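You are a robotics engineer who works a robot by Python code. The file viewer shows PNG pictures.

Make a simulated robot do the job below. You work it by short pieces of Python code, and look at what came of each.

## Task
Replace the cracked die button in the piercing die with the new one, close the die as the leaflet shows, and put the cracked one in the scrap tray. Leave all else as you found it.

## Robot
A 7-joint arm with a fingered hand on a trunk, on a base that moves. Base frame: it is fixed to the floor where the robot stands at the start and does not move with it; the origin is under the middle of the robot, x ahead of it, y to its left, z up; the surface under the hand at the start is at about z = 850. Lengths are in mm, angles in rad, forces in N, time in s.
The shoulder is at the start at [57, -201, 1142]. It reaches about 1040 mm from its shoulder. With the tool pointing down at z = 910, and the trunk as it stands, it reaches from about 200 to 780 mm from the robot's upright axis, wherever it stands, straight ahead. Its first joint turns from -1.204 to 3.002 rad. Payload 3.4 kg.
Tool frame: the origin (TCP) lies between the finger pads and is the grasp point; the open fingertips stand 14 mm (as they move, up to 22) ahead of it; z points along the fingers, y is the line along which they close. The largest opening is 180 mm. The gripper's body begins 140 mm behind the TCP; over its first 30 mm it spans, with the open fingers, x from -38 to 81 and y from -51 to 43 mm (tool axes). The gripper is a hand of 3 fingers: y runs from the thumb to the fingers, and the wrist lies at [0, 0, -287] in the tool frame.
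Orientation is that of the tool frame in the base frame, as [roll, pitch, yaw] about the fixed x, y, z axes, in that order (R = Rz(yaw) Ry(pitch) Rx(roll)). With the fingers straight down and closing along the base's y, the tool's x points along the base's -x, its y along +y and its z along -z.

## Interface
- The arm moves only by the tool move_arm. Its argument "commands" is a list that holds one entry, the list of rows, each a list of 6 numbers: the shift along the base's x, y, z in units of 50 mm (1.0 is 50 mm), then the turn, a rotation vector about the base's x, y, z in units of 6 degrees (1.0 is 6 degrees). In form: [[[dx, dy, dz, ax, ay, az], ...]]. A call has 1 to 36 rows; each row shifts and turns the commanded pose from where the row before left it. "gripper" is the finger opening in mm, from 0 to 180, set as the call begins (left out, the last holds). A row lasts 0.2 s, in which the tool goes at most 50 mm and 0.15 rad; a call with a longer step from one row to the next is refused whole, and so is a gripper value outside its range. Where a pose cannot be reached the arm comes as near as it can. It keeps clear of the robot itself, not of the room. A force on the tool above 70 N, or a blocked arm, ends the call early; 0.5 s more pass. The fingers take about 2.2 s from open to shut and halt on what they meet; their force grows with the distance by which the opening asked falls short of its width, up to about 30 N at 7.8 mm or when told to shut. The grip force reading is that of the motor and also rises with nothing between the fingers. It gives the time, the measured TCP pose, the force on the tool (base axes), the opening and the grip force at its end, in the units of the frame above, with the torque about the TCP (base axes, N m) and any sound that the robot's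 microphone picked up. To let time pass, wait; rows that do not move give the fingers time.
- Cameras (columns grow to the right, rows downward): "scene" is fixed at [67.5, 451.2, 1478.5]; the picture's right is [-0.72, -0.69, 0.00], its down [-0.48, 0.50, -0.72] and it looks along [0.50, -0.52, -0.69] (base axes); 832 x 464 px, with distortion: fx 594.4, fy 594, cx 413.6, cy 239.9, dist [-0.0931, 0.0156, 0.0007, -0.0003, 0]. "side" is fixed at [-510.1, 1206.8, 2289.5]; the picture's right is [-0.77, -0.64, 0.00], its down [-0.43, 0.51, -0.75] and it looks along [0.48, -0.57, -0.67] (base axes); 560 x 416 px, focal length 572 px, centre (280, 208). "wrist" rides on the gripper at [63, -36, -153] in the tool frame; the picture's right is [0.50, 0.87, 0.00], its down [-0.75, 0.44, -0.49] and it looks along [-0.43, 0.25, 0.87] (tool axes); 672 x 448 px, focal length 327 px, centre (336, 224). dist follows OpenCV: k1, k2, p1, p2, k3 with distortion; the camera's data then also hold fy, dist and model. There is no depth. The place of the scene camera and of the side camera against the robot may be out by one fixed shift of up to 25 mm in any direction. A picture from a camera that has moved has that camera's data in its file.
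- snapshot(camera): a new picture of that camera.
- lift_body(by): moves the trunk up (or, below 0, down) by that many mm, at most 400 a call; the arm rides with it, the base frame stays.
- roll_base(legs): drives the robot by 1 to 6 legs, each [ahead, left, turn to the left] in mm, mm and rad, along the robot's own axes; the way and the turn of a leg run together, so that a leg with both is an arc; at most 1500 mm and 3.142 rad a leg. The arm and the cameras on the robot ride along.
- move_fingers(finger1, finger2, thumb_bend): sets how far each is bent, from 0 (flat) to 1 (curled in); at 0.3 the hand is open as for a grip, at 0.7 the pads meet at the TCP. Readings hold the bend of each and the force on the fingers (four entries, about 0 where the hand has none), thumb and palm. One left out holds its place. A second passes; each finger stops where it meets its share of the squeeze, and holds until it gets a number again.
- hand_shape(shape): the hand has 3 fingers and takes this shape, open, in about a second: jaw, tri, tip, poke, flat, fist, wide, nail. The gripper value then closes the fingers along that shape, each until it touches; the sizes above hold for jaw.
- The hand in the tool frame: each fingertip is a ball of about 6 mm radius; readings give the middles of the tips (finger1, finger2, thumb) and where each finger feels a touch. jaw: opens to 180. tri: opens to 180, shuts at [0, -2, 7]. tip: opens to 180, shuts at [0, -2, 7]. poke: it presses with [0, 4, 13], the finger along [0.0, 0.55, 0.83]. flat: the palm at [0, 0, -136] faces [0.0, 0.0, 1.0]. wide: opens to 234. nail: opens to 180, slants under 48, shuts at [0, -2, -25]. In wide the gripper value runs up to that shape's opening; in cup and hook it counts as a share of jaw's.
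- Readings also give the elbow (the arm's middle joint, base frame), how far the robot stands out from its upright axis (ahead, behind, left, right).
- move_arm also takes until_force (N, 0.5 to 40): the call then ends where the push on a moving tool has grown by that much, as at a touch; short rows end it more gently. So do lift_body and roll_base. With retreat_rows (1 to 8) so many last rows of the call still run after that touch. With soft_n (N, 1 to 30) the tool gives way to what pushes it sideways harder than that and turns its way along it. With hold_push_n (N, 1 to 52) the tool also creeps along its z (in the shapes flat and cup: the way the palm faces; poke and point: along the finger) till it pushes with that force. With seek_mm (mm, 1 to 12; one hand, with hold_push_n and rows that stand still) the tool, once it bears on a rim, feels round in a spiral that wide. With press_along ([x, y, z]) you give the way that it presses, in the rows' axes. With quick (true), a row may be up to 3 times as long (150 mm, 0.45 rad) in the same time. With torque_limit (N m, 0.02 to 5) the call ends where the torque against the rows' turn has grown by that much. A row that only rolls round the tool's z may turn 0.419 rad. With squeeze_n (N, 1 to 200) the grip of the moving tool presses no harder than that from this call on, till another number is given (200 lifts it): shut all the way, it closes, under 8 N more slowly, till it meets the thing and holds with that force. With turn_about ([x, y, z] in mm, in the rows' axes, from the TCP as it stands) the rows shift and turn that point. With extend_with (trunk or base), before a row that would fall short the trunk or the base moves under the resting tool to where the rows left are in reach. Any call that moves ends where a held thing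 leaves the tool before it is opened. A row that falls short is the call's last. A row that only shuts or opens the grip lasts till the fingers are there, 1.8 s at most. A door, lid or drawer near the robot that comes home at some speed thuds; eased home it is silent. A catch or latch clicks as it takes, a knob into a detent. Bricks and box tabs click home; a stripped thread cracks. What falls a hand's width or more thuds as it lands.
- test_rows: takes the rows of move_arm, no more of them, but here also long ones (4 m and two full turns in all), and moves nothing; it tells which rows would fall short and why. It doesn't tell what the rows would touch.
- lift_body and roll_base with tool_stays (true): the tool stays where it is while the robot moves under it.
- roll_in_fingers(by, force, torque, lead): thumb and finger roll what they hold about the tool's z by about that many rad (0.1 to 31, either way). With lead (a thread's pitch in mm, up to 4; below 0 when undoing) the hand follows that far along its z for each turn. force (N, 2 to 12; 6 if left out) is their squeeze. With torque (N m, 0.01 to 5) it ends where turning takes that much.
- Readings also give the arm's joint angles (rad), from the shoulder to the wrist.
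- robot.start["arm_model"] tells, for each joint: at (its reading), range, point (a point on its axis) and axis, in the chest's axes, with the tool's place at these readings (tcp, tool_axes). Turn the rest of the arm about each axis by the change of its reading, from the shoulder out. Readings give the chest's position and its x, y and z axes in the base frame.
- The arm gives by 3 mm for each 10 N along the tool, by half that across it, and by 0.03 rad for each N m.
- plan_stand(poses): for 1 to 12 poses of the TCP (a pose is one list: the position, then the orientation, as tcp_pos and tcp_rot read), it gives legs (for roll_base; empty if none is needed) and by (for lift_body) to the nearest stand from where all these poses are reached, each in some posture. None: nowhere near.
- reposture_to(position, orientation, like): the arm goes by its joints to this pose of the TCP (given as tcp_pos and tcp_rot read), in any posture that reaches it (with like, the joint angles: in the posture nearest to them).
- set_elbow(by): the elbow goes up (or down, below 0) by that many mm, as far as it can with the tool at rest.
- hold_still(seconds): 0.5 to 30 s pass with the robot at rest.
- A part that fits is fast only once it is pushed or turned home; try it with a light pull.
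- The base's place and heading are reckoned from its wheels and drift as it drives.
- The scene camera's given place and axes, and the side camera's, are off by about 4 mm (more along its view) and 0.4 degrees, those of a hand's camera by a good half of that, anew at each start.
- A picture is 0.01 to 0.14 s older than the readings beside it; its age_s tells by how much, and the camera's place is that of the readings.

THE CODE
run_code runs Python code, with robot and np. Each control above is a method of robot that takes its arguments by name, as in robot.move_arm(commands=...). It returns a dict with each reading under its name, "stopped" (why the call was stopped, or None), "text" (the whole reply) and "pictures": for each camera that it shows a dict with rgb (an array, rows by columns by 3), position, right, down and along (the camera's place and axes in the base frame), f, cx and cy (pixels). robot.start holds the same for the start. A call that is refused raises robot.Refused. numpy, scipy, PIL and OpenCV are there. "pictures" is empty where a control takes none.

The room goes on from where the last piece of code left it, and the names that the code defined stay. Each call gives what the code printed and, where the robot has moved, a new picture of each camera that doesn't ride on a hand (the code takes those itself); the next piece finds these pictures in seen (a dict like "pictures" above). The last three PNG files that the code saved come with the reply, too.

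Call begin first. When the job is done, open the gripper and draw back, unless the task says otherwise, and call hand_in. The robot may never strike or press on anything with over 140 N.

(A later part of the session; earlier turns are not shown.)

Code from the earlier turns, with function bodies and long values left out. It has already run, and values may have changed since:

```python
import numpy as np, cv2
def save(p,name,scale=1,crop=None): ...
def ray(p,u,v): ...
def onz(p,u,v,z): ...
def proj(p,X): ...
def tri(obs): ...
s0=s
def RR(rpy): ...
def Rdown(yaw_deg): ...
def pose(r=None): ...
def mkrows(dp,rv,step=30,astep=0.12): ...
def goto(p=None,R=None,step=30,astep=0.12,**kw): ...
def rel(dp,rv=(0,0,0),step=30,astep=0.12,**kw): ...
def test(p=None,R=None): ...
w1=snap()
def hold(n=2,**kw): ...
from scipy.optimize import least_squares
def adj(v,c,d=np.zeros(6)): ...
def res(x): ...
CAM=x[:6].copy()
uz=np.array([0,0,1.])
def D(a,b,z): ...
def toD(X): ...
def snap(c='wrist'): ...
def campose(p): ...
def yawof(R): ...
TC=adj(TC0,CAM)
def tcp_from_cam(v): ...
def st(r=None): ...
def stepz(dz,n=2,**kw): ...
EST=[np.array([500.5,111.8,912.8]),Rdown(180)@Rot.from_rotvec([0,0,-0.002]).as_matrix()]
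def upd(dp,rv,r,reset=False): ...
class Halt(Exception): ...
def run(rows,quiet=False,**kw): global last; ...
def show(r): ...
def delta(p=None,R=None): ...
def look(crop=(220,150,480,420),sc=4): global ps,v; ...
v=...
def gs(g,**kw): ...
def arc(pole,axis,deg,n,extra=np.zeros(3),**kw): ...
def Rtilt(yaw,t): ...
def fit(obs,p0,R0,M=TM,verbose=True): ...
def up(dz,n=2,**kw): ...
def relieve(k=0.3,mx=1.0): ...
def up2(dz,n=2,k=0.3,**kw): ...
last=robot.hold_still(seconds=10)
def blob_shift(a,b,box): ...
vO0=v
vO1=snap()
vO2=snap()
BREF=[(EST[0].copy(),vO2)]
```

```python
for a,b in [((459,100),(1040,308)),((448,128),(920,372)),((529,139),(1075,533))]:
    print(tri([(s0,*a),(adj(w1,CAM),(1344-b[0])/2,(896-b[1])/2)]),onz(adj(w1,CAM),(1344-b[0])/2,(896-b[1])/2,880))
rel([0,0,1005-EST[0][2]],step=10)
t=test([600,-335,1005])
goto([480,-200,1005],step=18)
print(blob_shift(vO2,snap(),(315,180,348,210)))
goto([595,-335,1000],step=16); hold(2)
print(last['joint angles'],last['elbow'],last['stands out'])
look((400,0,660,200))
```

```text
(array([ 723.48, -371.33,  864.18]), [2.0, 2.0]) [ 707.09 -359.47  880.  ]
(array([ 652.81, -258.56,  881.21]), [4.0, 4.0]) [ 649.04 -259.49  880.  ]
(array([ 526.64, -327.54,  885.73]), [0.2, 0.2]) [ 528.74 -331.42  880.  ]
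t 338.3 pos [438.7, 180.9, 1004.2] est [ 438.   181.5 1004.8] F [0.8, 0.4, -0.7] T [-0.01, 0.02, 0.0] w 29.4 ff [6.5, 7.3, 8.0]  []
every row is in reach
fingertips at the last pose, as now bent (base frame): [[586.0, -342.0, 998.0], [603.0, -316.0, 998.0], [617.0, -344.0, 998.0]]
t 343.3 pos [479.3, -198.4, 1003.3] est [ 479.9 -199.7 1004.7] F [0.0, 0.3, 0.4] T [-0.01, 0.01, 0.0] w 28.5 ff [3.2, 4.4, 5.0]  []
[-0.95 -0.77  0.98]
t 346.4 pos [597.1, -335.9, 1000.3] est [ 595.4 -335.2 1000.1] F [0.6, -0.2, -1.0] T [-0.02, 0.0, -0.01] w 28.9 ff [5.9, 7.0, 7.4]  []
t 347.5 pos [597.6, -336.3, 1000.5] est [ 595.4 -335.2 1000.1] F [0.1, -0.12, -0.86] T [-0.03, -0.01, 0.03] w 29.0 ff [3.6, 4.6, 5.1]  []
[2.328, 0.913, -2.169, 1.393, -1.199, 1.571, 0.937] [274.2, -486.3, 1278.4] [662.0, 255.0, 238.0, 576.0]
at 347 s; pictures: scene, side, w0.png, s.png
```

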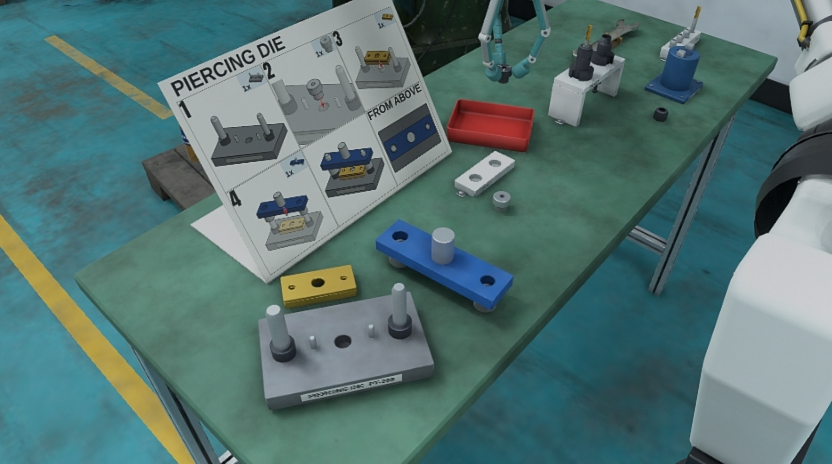

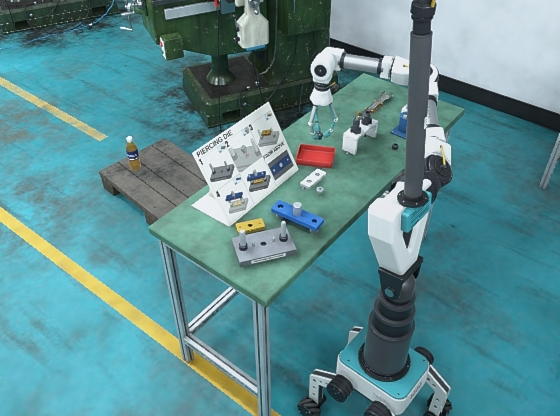

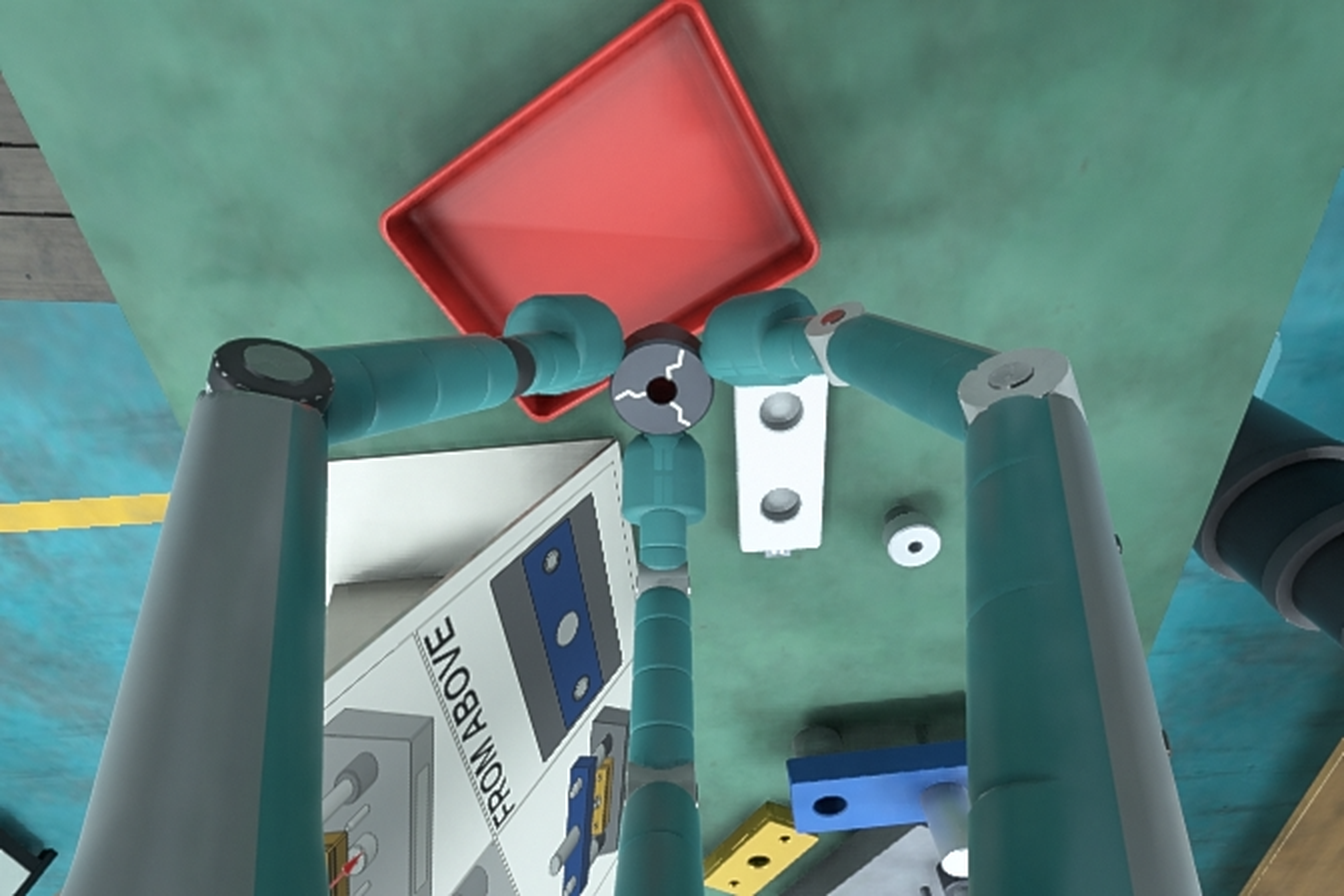

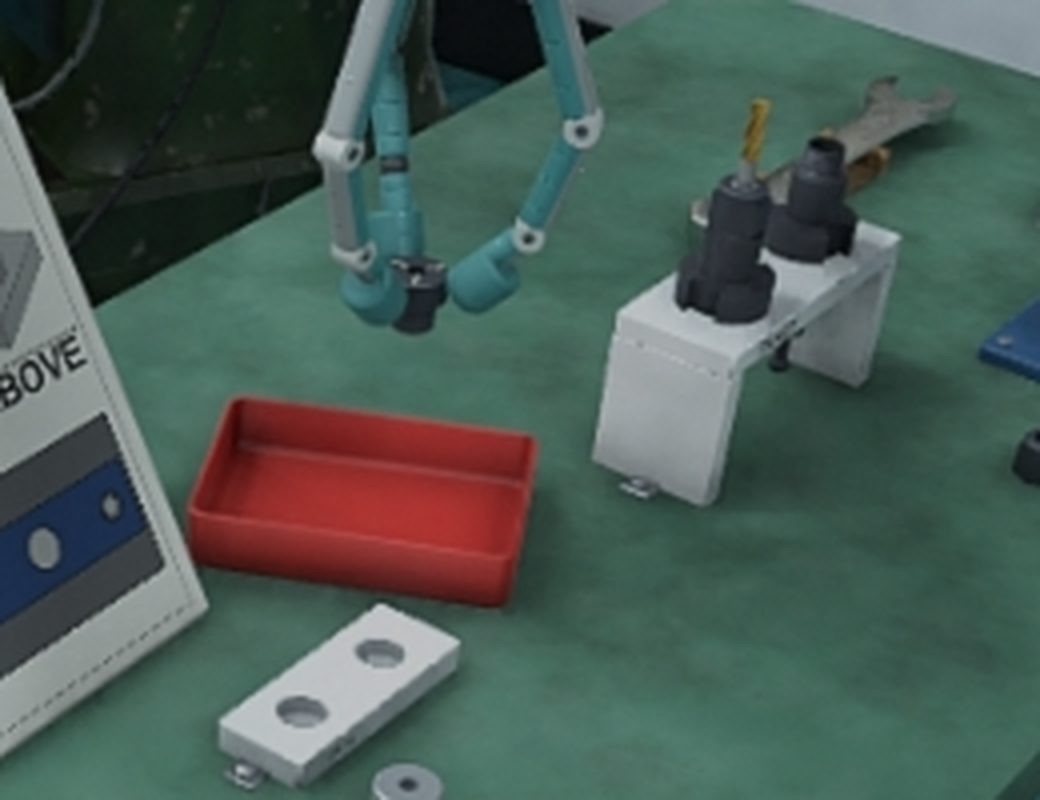

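```python
vTr=v
cs=[onz(v,u/2,v_/2,881) for u,v_ in [(380,222),(690,-5),(822,252),(540,422)]]; print(cs); c=np.mean(cs,0); print(c)
tgt=c+np.array([-8,-3,0]); tgt[2]=960
goto(tgt,step=12)
tgt[2]=900; goto(tgt,step=8,until_force=4)
print(last['joint angles'],last['elbow'])
r=rel([0,0,-35],step=2,until_force=2)
hold(3)
look((400,0,660,200))
```

```text
[array([ 709.53, -364.23,  881.  ]), array([ 583.37, -432.76,  881.  ]), array([ 532.78, -343.62,  881.  ]), array([ 659.12, -272.13,  881.  ])]
[ 621.2  -353.19  881.  ]
t 350.1 pos [611.5, -356.6, 959.0] est [ 612.9 -356.3  959.8] F [0.4, 0.1, -1.4] T [0.01, -0.02, -0.02] w 28.5 ff [5.1, 6.1, 6.1]  []
t 353.0 pos [613.4, -355.2, 899.3] est [ 613.2 -356.   899.9] F [-0.4, 0.5, -0.5] T [0.04, 0.0, 0.01] w 28.5 ff [3.7, 5.4, 5.4]  []
[2.164, 0.941, -2.168, 1.375, -1.271, 1.424, 0.902] [288.0, -496.0, 1233.2]
t 355.8 pos [612.8, -355.2, 883.5] est [ 613.1 -355.8  883.5] F [-0.1, 0.3, 0.6] T [0.0, 0.02, 0.01] w 28.3 ff [3.8, 5.4, 5.3] STOP stopped in row 11: the force on the tool changed by as much  []
t 356.4 pos [612.9, -355.3, 883.5] est [ 613.1 -355.8  883.5] F [0.24, 0.09, -0.26] T [0.04, 0.04, 0.03] w 28.3 ff [3.9, 5.4, 5.1]  []
at 356 s; pictures: scene, side, w0.png, s.png
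```

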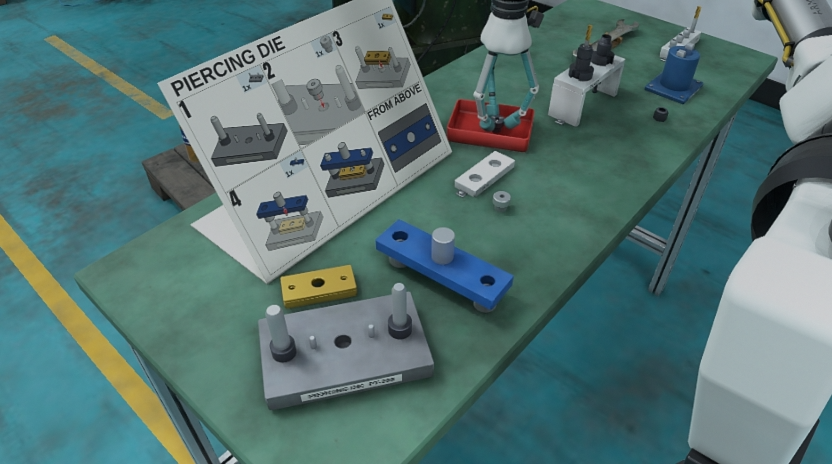

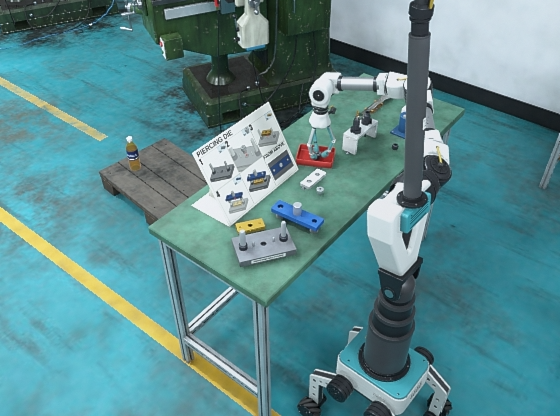

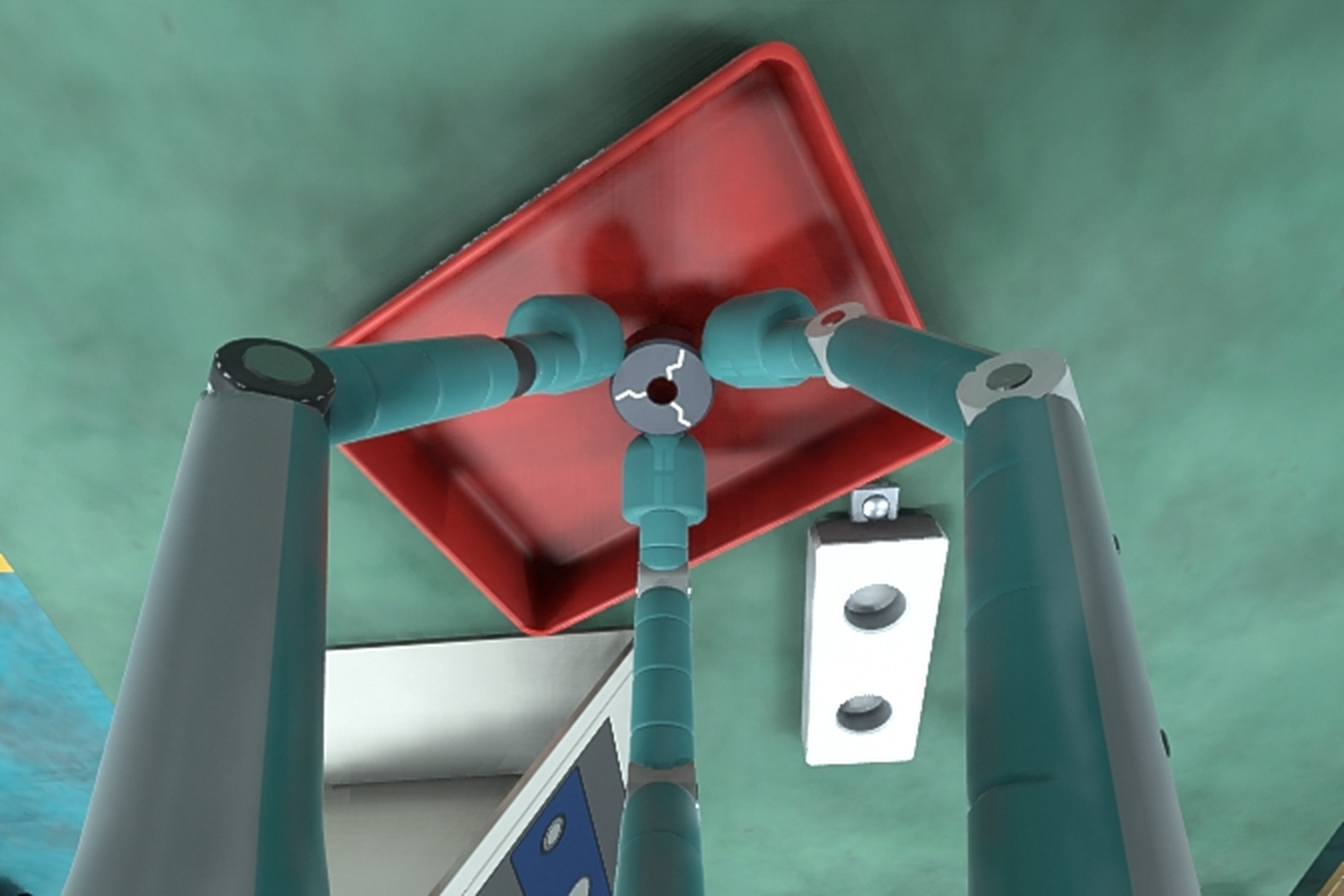

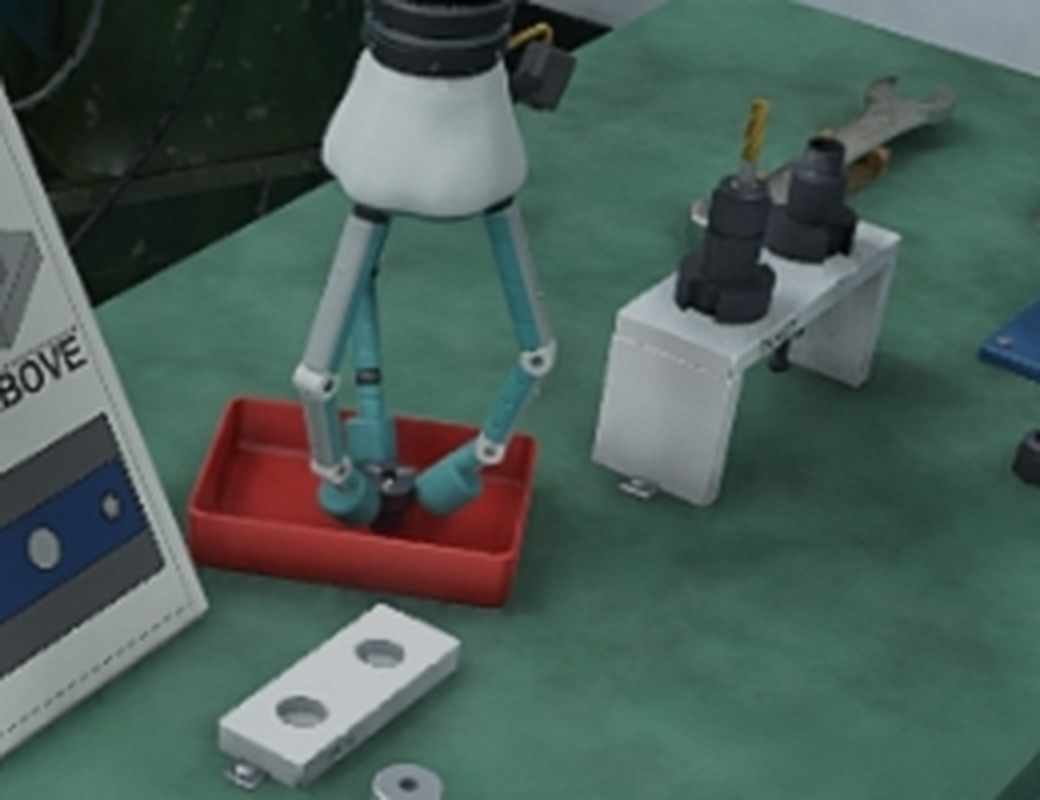

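```python
gs(42)
rel([0,0,20],step=5); rel([0,0,80],step=20)
hold(2,quiet=True); q=snap(); save(q,'a.png',1.5)
goto([470.5,-184,980],step=25)
goto([470.5,-184,905.5],step=12,until_force=3); hold(2)
look((400,80,600,260),5); vN0=v
```

```text
42 w 40.5 gf 0.1 ff [0.0, 0.1, 0.0] F [-0.11, -0.11, 0.06] [[23.1, 13.6, 7.5], [-22.7, 13.9, 7.8], [0.5, -26.8, 7.4]] None
t 359.7 pos [613.4, -355.5, 900.7] est [ 613.2 -355.7  902.6] F [-0.4, -0.4, 0.3] T [-0.01, -0.03, 0.0] w 40.5 ff [0.0, 0.1, 0.0]  []
t 361.1 pos [612.0, -356.0, 981.4] est [ 612.9 -355.8  982.3] F [-0.4, -0.1, -1.1] T [0.02, 0.02, -0.01] w 40.5 ff [0.0, 0.0, 0.0]  []
t 364.0 pos [472.5, -183.8, 979.5] est [ 470.9 -184.   979.9] F [0.6, 0.4, -0.2] T [-0.01, 0.03, 0.02] w 40.5 ff [0.1, 0.0, 0.1]  []
t 367.8 pos [470.7, -183.9, 906.5] est [ 470.5 -184.   905.7] F [0.4, -0.1, 1.2] T [-0.02, -0.02, -0.03] w 40.5 ff [0.0, 0.1, 0.0]  []
t 368.2 pos [470.6, -183.9, 906.5] est [ 470.5 -184.   905.7] F [0.05, 0.33, 0.15] T [0.02, 0.01, 0.03] w 40.5 ff [0.0, 0.0, 0.0]  []
at 368 s; pictures: scene, side, a.png, w0.png, s.png
```

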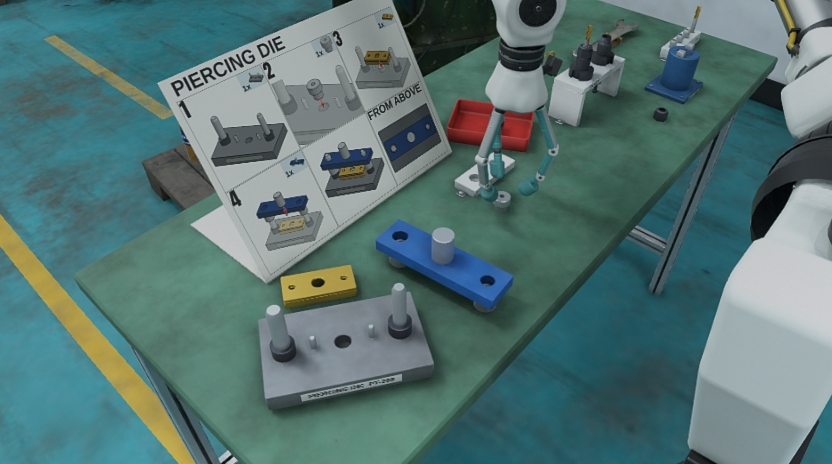

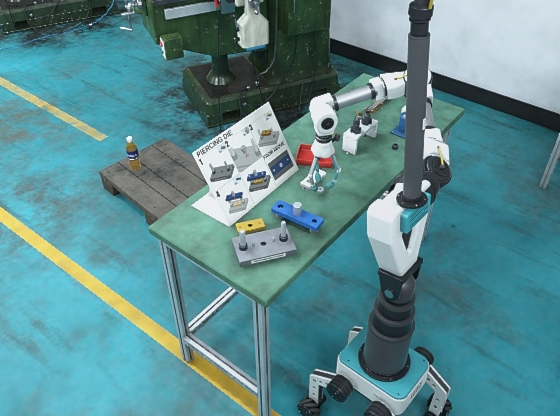

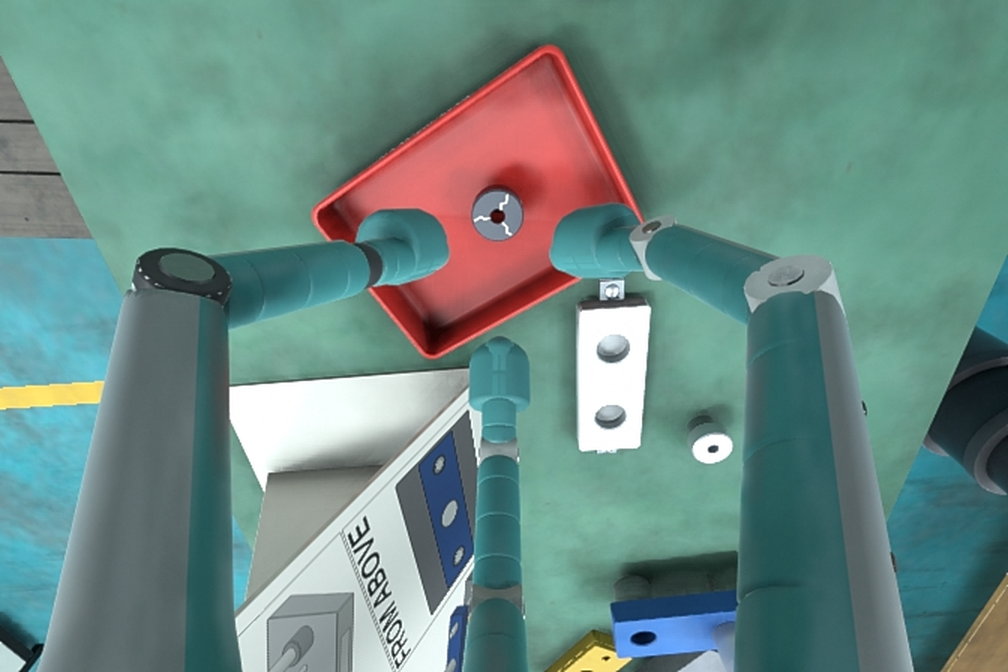

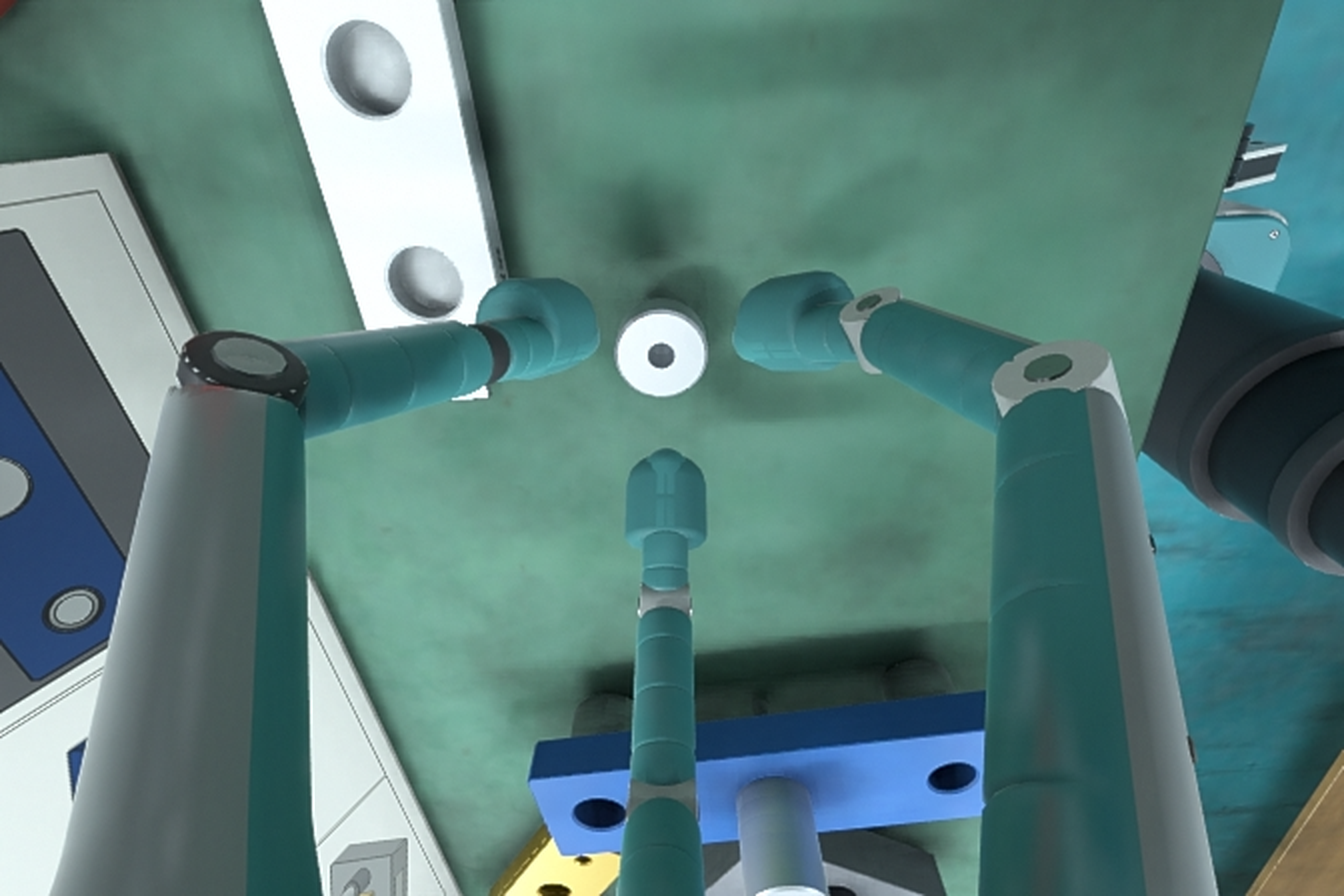

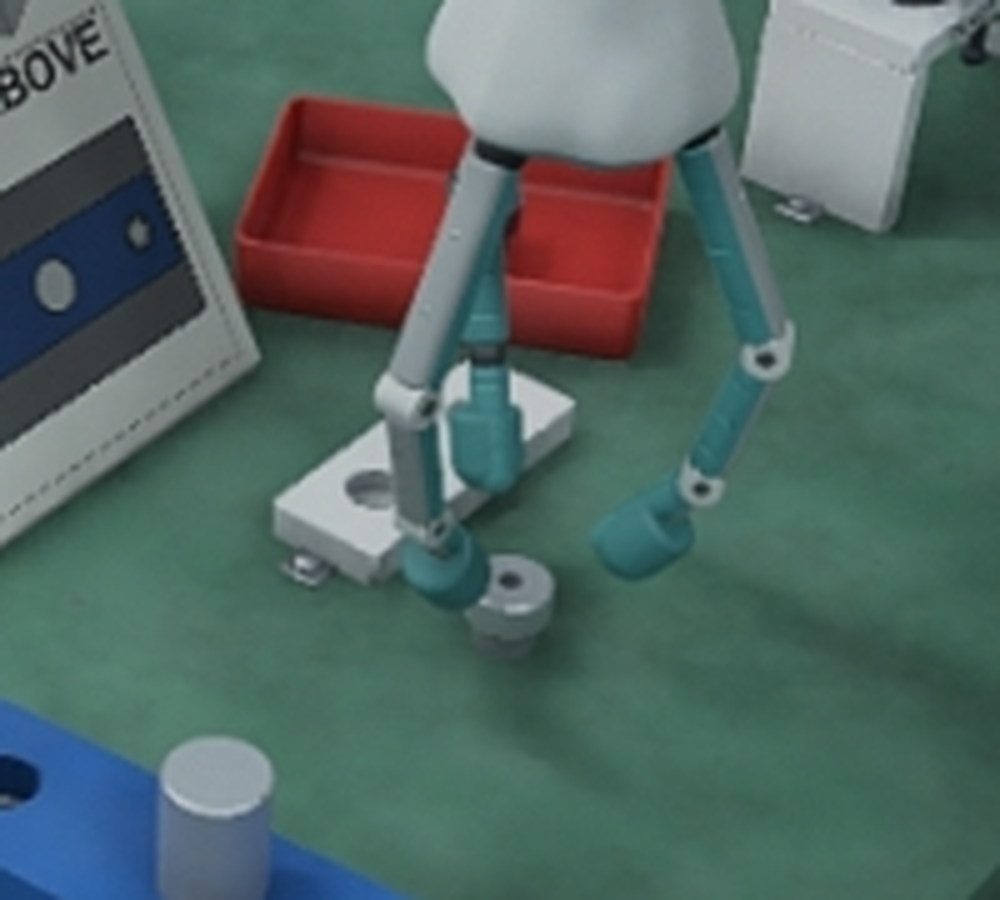

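```python
from scipy.ndimage import map_coordinates, gaussian_filter
def circ(cam,img,c,r,w=1.6,angs=None,it=2,sign=0):
    I=np.asarray(img,float); c=np.array(c,float)
    angs=np.radians(np.arange(0,360,6)) if angs is None else np.radians(angs)
    for k in range(it):
        pts=[]
        for a in angs:
            rs=np.linspace(r-w,r+w,33); d=np.array([np.cos(a),np.sin(a),0])
            uv=proj(cam,c+rs[:,None]*d)
            pr=np.stack([map_coordinates(I[...,ch],[uv[:,1]-0.5,uv[:,0]-0.5],order=1,mode='nearest') for ch in range(3)],1)
            pr=gaussian_filter(pr,(2,0),mode='nearest'); g=np.gradient(pr,axis=0)
            gm=np.linalg.norm(g,axis=1) if sign==0 else np.maximum(0,sign*g.sum(1))
            j=gm.argmax()
            if 1<j<31:
                lo,hi=max(0,j-4),min(33,j+5); ww=gm[lo:hi]**2
                pts.append((c+d*(ww@rs[lo:hi])/ww.sum())[:2])
        pts=np.array(pts)
        s=least_squares(lambda x:np.hypot(*(pts-x[:2]).T)-x[2],[c[0],c[1],r],loss='soft_l1',f_scale=0.1)
        c[:2]=s.x[:2]; r=s.x[2]
    return c,r,float(np.median(abs(s.fun))),len(pts)
half=np.arange(60,241,5)
print('old0',circ(TC,vO0['rgb'],[-1.1,0.3,32],13.5,angs=half))
print('old1',circ(TC,vO1['rgb'],onz(TC,665/2,393/2,6.2),13.5,angs=half))
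print('old2',circ(TC,vO2['rgb'],onz(TC,662/2,391/2,6.5),13.5,angs=half))
print('new ',circ(TC,vN0['rgb'],onz(TC,661/2,355/2,32),13.5,angs=half))
for q,z,uv in [(vO0,32,(664,355)),(vO1,6.2,(665,393)),(vO2,6.5,(662,391)),(vN0,32,(661,355))]:
    print(circ(TC,q['rgb'],onz(TC,uv[0]/2,uv[1]/2,z),3.9))
```

```text
old0 (array([-0.93,  0.14, 32.  ]), np.float64(14.001935702047659), 0.1232484499956854, 37)
old1 (array([-0.97,  0.8 ,  6.2 ]), np.float64(14.091006711447546), 0.28055773098141756, 37)
old2 (array([-1.2 , -0.39,  6.5 ]), np.float64(13.86379981685745), 0.18744132935727897, 37)
new  (array([-1.86, -0.23, 32.  ]), np.float64(13.273383675193578), 0.0911521601521823, 37)
(array([-1.15,  0.28, 32.  ]), np.float64(4.09783327685615), 0.07149703725816314, 60)
(array([-1.49,  1.22,  6.2 ]), np.float64(4.073332651245305), 0.05622809560286379, 60)
(array([-1.7 ,  0.41,  6.5 ]), np.float64(4.097205159539593), 0.0713499388388219, 60)
(array([-1.81, -0.29, 32.  ]), np.float64(4.009251748287404), 0.03609759916196942, 60)
at 368 s; pictures: none, as the robot has not moved
```

```python
rel(EST[1]@np.array([-0.6,-0.6,0]))
r=rel([0,0,880.5-EST[0][2]],step=3,until_force=2); hold(2)
q=snap(); c=circ(TC,q['rgb'],onz(TC,663/2,391/2,6.5),3.9); print(c, circ(TC,q['rgb'],c[0],13.5,angs=half))
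for g in [34,30,26.8]:
    gs(g)
vN2=snap(); save(vN2,'a.png',2)
c=circ(TC,vN2['rgb'],onz(TC,663/2,391/2,6.5),3.9); print(c)
```

```text
t 369.1 pos [471.6, -183.8, 905.7] est [ 471.4 -183.8  905.7] F [0.2, 0.5, -0.6] T [0.03, 0.02, -0.02] w 40.5 ff [0.0, 0.1, 0.1]  []
t 371.4 pos [470.9, -181.9, 881.5] est [ 471.3 -183.4  880.7] F [0.7, 0.9, -1.3] T [0.01, -0.03, 0.01] w 40.5 ff [0.0, 0.0, 0.0]  []
t 371.8 pos [470.9, -181.8, 881.6] est [ 471.3 -183.4  880.7] F [0.26, 0.08, 0.16] T [0.01, -0.02, 0.02] w 40.5 ff [0.0, 0.1, 0.1]  []
(array([-0.15,  0.06,  6.5 ]), np.float64(4.05546489883716), 0.05513380760318887, 60) (array([-0.17,  0.06,  6.5 ]), np.float64(13.387838381853731), 0.1048711894651877, 37)
34 w 32.3 gf 0.0 ff [0.0, 0.0, 0.1] F [0.06, -0.03, -0.21] [[20.7, 11.0, 7.2], [-19.9, 10.7, 8.3], [-0.3, -22.8, 7.7]] None
30 w 28.7 gf 0.0 ff [0.0, 0.0, 0.0] F [-0.26, 0.35, -0.19] [[18.1, 10.6, 7.0], [-19.6, 10.3, 6.6], [0.0, -21.6, 7.5]] None
26.8 w 25.0 gf 0.0 ff [0.0, 0.1, 0.1] F [-0.13, -0.41, 0.04] [[18.3, 9.5, 7.6], [-16.3, 9.4, 7.8], [0.0, -20.2, 7.9]] None
(array([0.05, 0.05, 6.5 ]), np.float64(4.0721060596333), 0.053311332593706684, 60)
at 376 s; pictures: scene, side, a.png
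```

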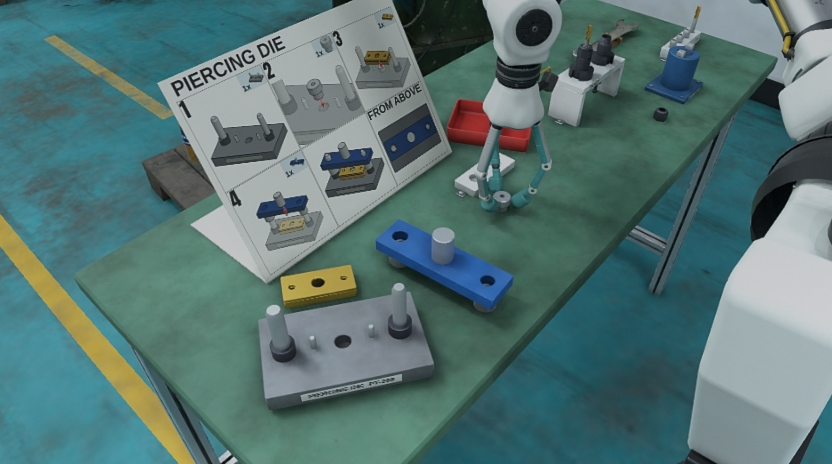

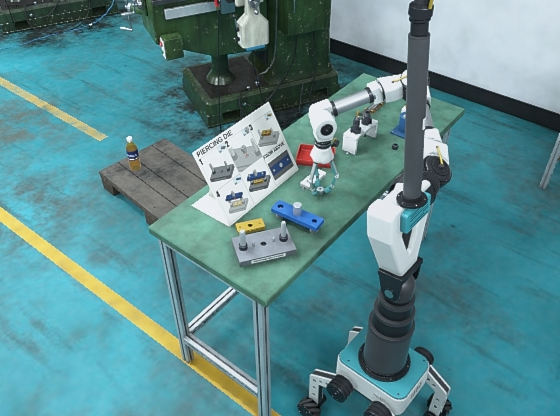

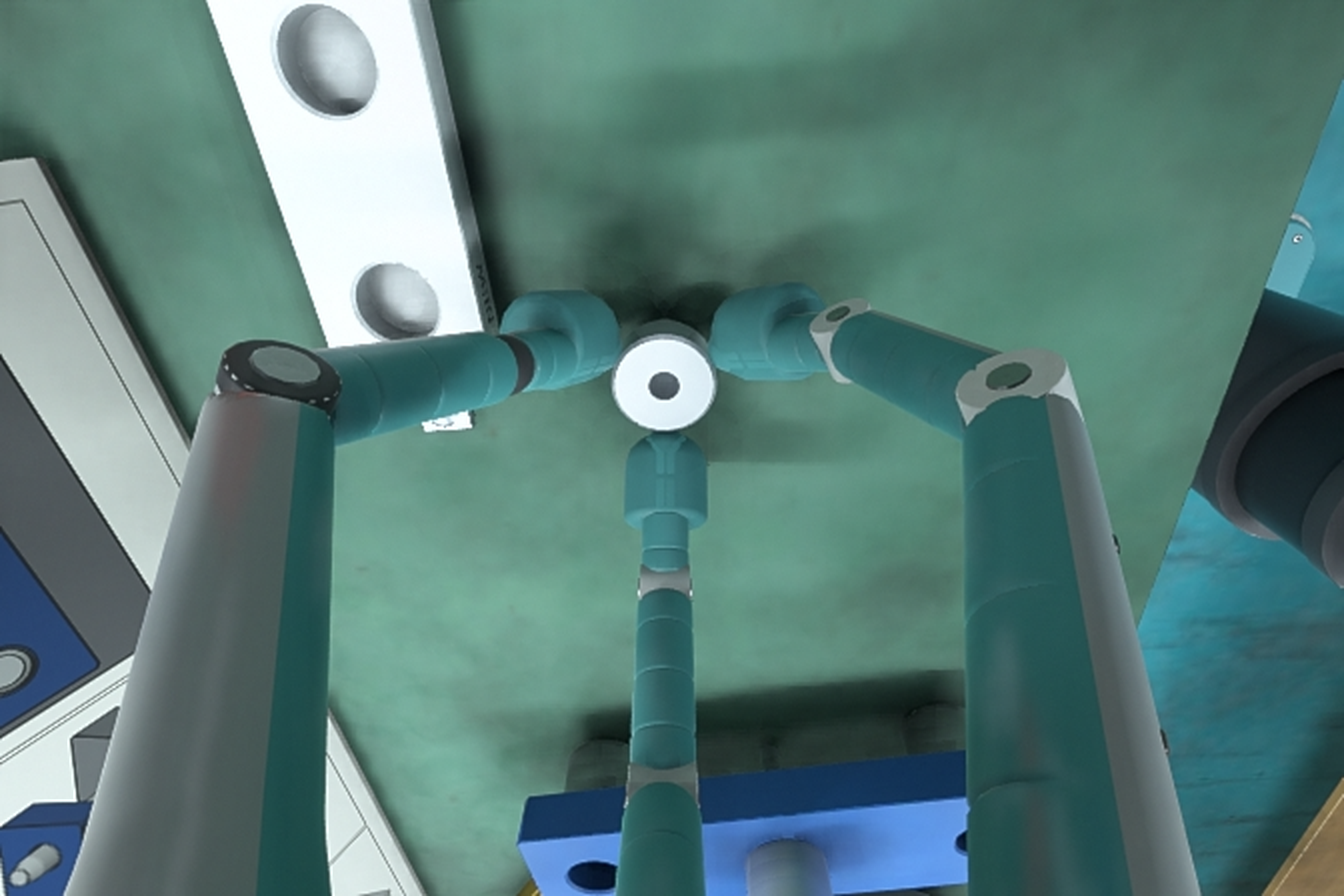

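```python
gs(36)
rel([0,0,22],step=6)
gs(8)
r=rel([0,0,-20],step=1.5,until_force=1.5); hold(3); print(last['fingertips'],last.get('touch'))
up(-1,1); print(last.get('touch'))
zt=EST[0][2]
rel([0,0,10],step=5)
gs(40)
q=snap(); c=circ(TC,q['rgb'],onz(TC,663/2,365/2,26),3.9,w=2.5,it=3); print(c)
save(q,'a.png',2)
```

```text
36 w 36.7 gf 0.1 ff [0.0, 0.0, 0.0] F [0.07, -0.13, -0.15] [[20.5, 12.0, 6.8], [-21.2, 12.0, 6.9], [-0.5, -23.6, 6.7]] None
t 379.2 pos [472.5, -181.1, 902.6] est [ 471.5 -183.   902.7] F [0.0, 0.1, -1.2] T [0.02, 0.03, -0.03] w 36.8 ff [0.0, 0.0, 0.1]  []
8 w 7.1 gf 0.1 ff [0.1, 0.1, 0.0] F [0.29, 0.12, -0.2] [[8.6, 4.8, 7.8], [-8.8, 5.4, 7.3], [-0.5, -9.2, 6.6]] None
t 384.2 pos [470.8, -182.5, 891.0] est [ 471.3 -182.8  891. ] F [-0.4, 0.3, 0.3] T [-0.02, 0.03, 0.0] w 8.0 ff [0.2, 0.1, 0.1] STOP stopped in row 11: the force on the tool changed by as much  []
t 384.9 pos [470.8, -182.4, 891.1] est [ 471.3 -182.8  891. ] F [-0.43, -0.03, 0.21] T [0.01, -0.02, 0.02] w 8.1 ff [0.0, 0.1, 0.0]  []
[[9.2, 4.9, 6.7], [-8.8, 5.4, 7.3], [-0.5, -9.2, 6.6]] None
t 385.8 pos [471.3, -182.9, 891.0] est [ 471.3 -182.8  890.3] F [-0.21, 0.23, 0.31] T [-0.01, -0.04, 0.01] w 8.0 ff [0.3, 0.3, 0.0]  []
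    [[9.2, 4.9, 6.7], [-8.8, 5.4, 7.3], [-0.5, -9.2, 6.6]]
[None, [-9.9, 3.8, 15.8], None]
t 386.6 pos [470.5, -182.6, 898.6] est [ 471.1 -182.8  899.9] F [-0.6, 0.5, -0.1] T [0.0, -0.01, 0.0] w 8.0 ff [0.1, 0.1, 0.0]  []
40 w 40.2 gf 0.1 ff [0.0, 0.1, 0.1] F [0.03, -0.25, 0.04] [[22.8, 13.4, 6.9], [-22.6, 12.7, 7.1], [-0.1, -25.7, 7.1]] None
(array([-1.48,  0.39, 26.  ]), np.float64(4.08802335143322), 0.027995506783550006, 60)
at 388 s; pictures: scene, side, a.png
```

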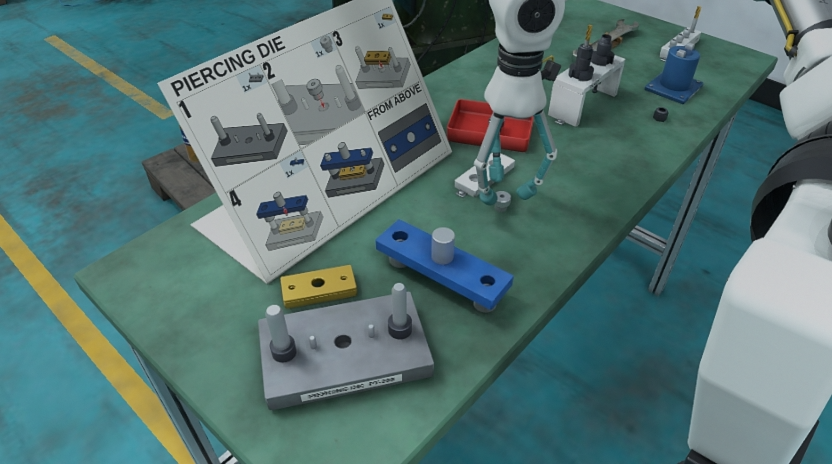

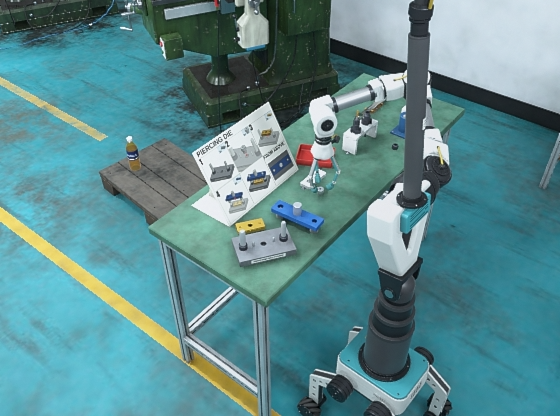

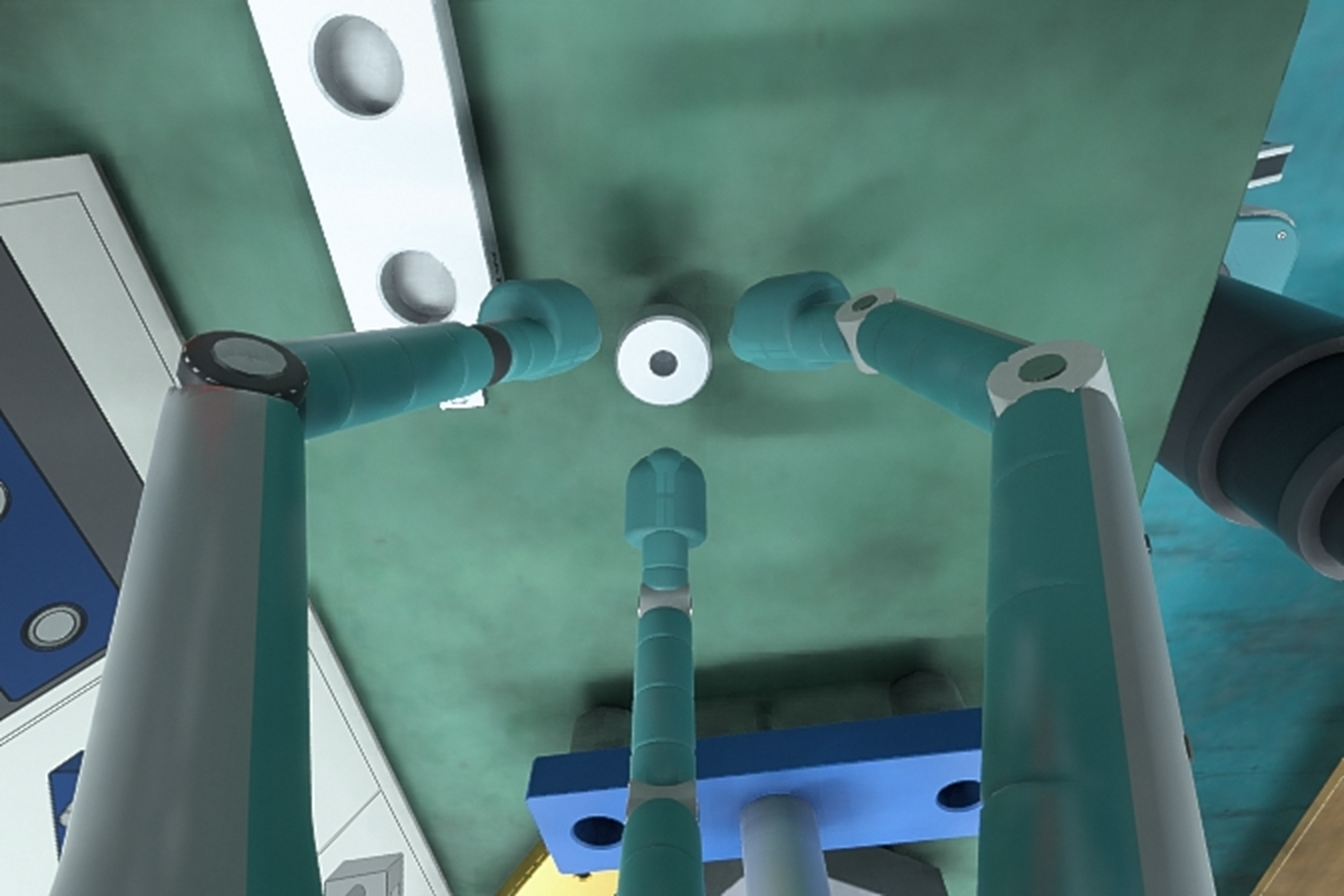

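```python
r=rel([0,0,879.0-EST[0][2]],step=3,until_force=2); hold(2)
gs(32)
gs(24,squeeze_n=9)
vN2=snap(); save(vN2,'a.png',2)
c=circ(TC,vN2['rgb'],onz(TC,663/2,391/2,6.5),3.9); print(c)
```

```text
t 390.0 pos [471.2, -183.8, 876.9] est [ 471.1 -183.   878.6] F [-0.9, 0.2, 0.5] T [-0.01, -0.05, 0.02] w 40.2 ff [0.0, 0.0, 0.0]  []
t 390.5 pos [471.2, -183.9, 876.7] est [ 471.1 -183.   878.6] F [-0.06, -0.1, 0.11] T [0.02, 0.0, 0.0] w 40.2 ff [0.0, 0.0, 0.1]  []
t 393.2 pos [470.4, -183.4, 876.6] est [ 470.4 -183.4  876.6] F [0.22, -0.01, 0.27] T [0.01, -0.05, -0.01] w 32.2 ff [0.1, 0.0, 0.0] STOP stopped in row 1: the held thing left the tool; the commande []
Traceback (most recent call last):
  File "code57", line 3, in <module>
    gs(32)
    ~~^^^^
  File "code26", line 5, in gs
    hold(1,gripper=g,quiet=True,**kw); hold(3,quiet=True)
    ~~~~^^^^^^^^^^^^^^^^^^^^^^^^^^^^^
  File "code6", line 4, in hold
    def hold(n=2,**kw): return run([[0]*6]*n,**kw)
                               ~~~^^^^^^^^^^^^^^^^
  File "code22", line 33, in run
    show(last); raise Halt(last['stopped'])
                ^^^^^^^^^^^^^^^^^^^^^^^^^^^
Halt: stopped in row 1: the held thing left the tool; the commanded pose is now the measured one
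at 393 s; pictures: scene, side
```

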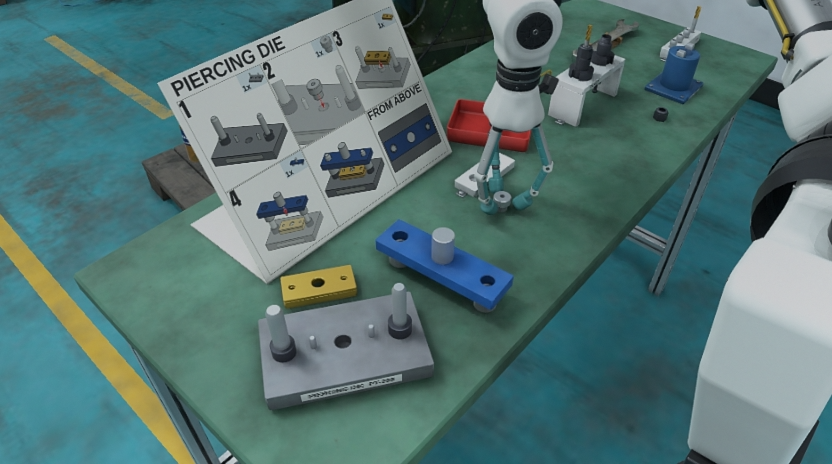

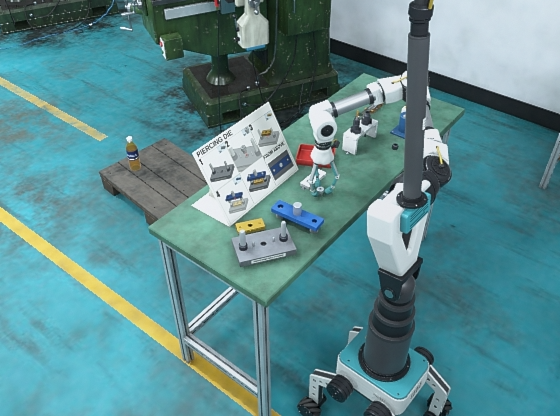

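```python
q=snap(); save(q,'a.png',2)
print(last['fingertips'])
c=circ(TC,q['rgb'],onz(TC,663/2,391/2,5),3.9,w=2.5,it=3); print(c)
print(tcp_from_cam(q))
```

```text
[[19.7, 11.3, 6.9], [-19.6, 11.2, 8.4], [0.1, -22.7, 7.6]]
(array([-1.63,  0.4 ,  5.  ]), np.float64(4.1137953278561445), 0.0399739542278672, 60)
(array([ 469.58, -183.27,  877.19]), array([0.02, 1.85, 0.2 ]))
at 393 s; pictures: a.png
```

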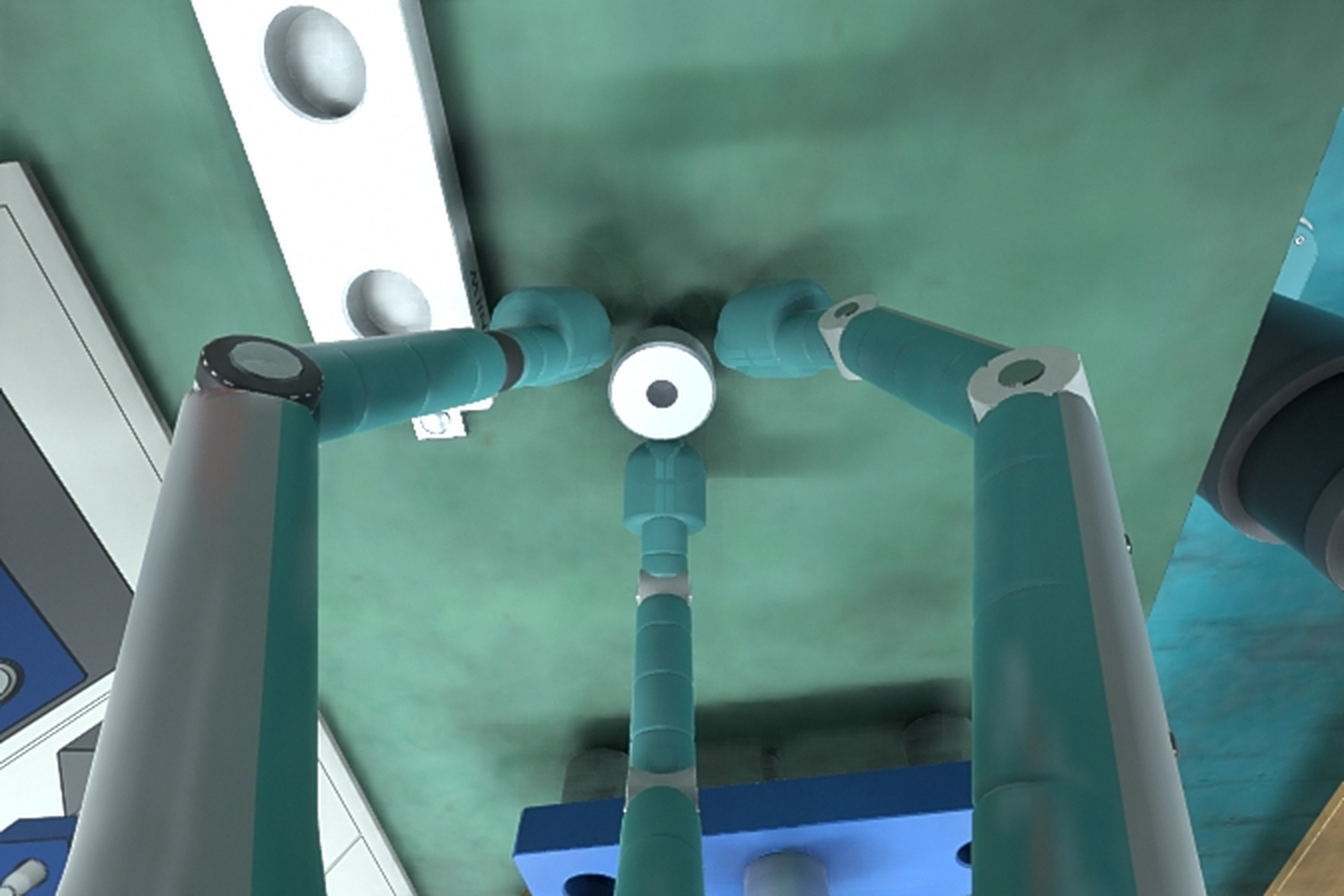

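```python
rel([0,0,1.3])
gs(24,squeeze_n=9)
vN2=snap(); save(vN2,'a.png',2)
c=circ(TC,vN2['rgb'],onz(TC,663/2,391/2,6.5),3.9); print(c)
```

```text
t 393.9 pos [470.7, -183.7, 876.5] est [ 470.5 -183.5  876.5] F [-0.5, -0.2, 0.8] T [0.0, 0.01, 0.03] w 32.2 ff [0.0, 0.0, 0.0] STOP stopped in row 1: the held thing left the tool; the commande []
t 393.9 pos [470.7, -183.7, 876.5] est [ 470.5 -183.5  876.5] F [-0.5, -0.2, 0.8] T [0.0, 0.01, 0.03] w 32.2 ff [0.0, 0.0, 0.0] STOP stopped in row 1: the held thing left the tool; the commande []
Traceback (most recent call last):
  File "code59", line 2, in <module>
    rel([0,0,1.3])
    ~~~^^^^^^^^^^^
  File "code3", line 31, in rel
    return run(mkrows(np.array(dp,float),np.array(rv,float),step,astep),**kw)
  File "code22", line 33, in run
    show(last); raise Halt(last['stopped'])
                ^^^^^^^^^^^^^^^^^^^^^^^^^^^
Halt: stopped in row 1: the held thing left the tool; the commanded pose is now the measured one
at 394 s; pictures: scene, side
```

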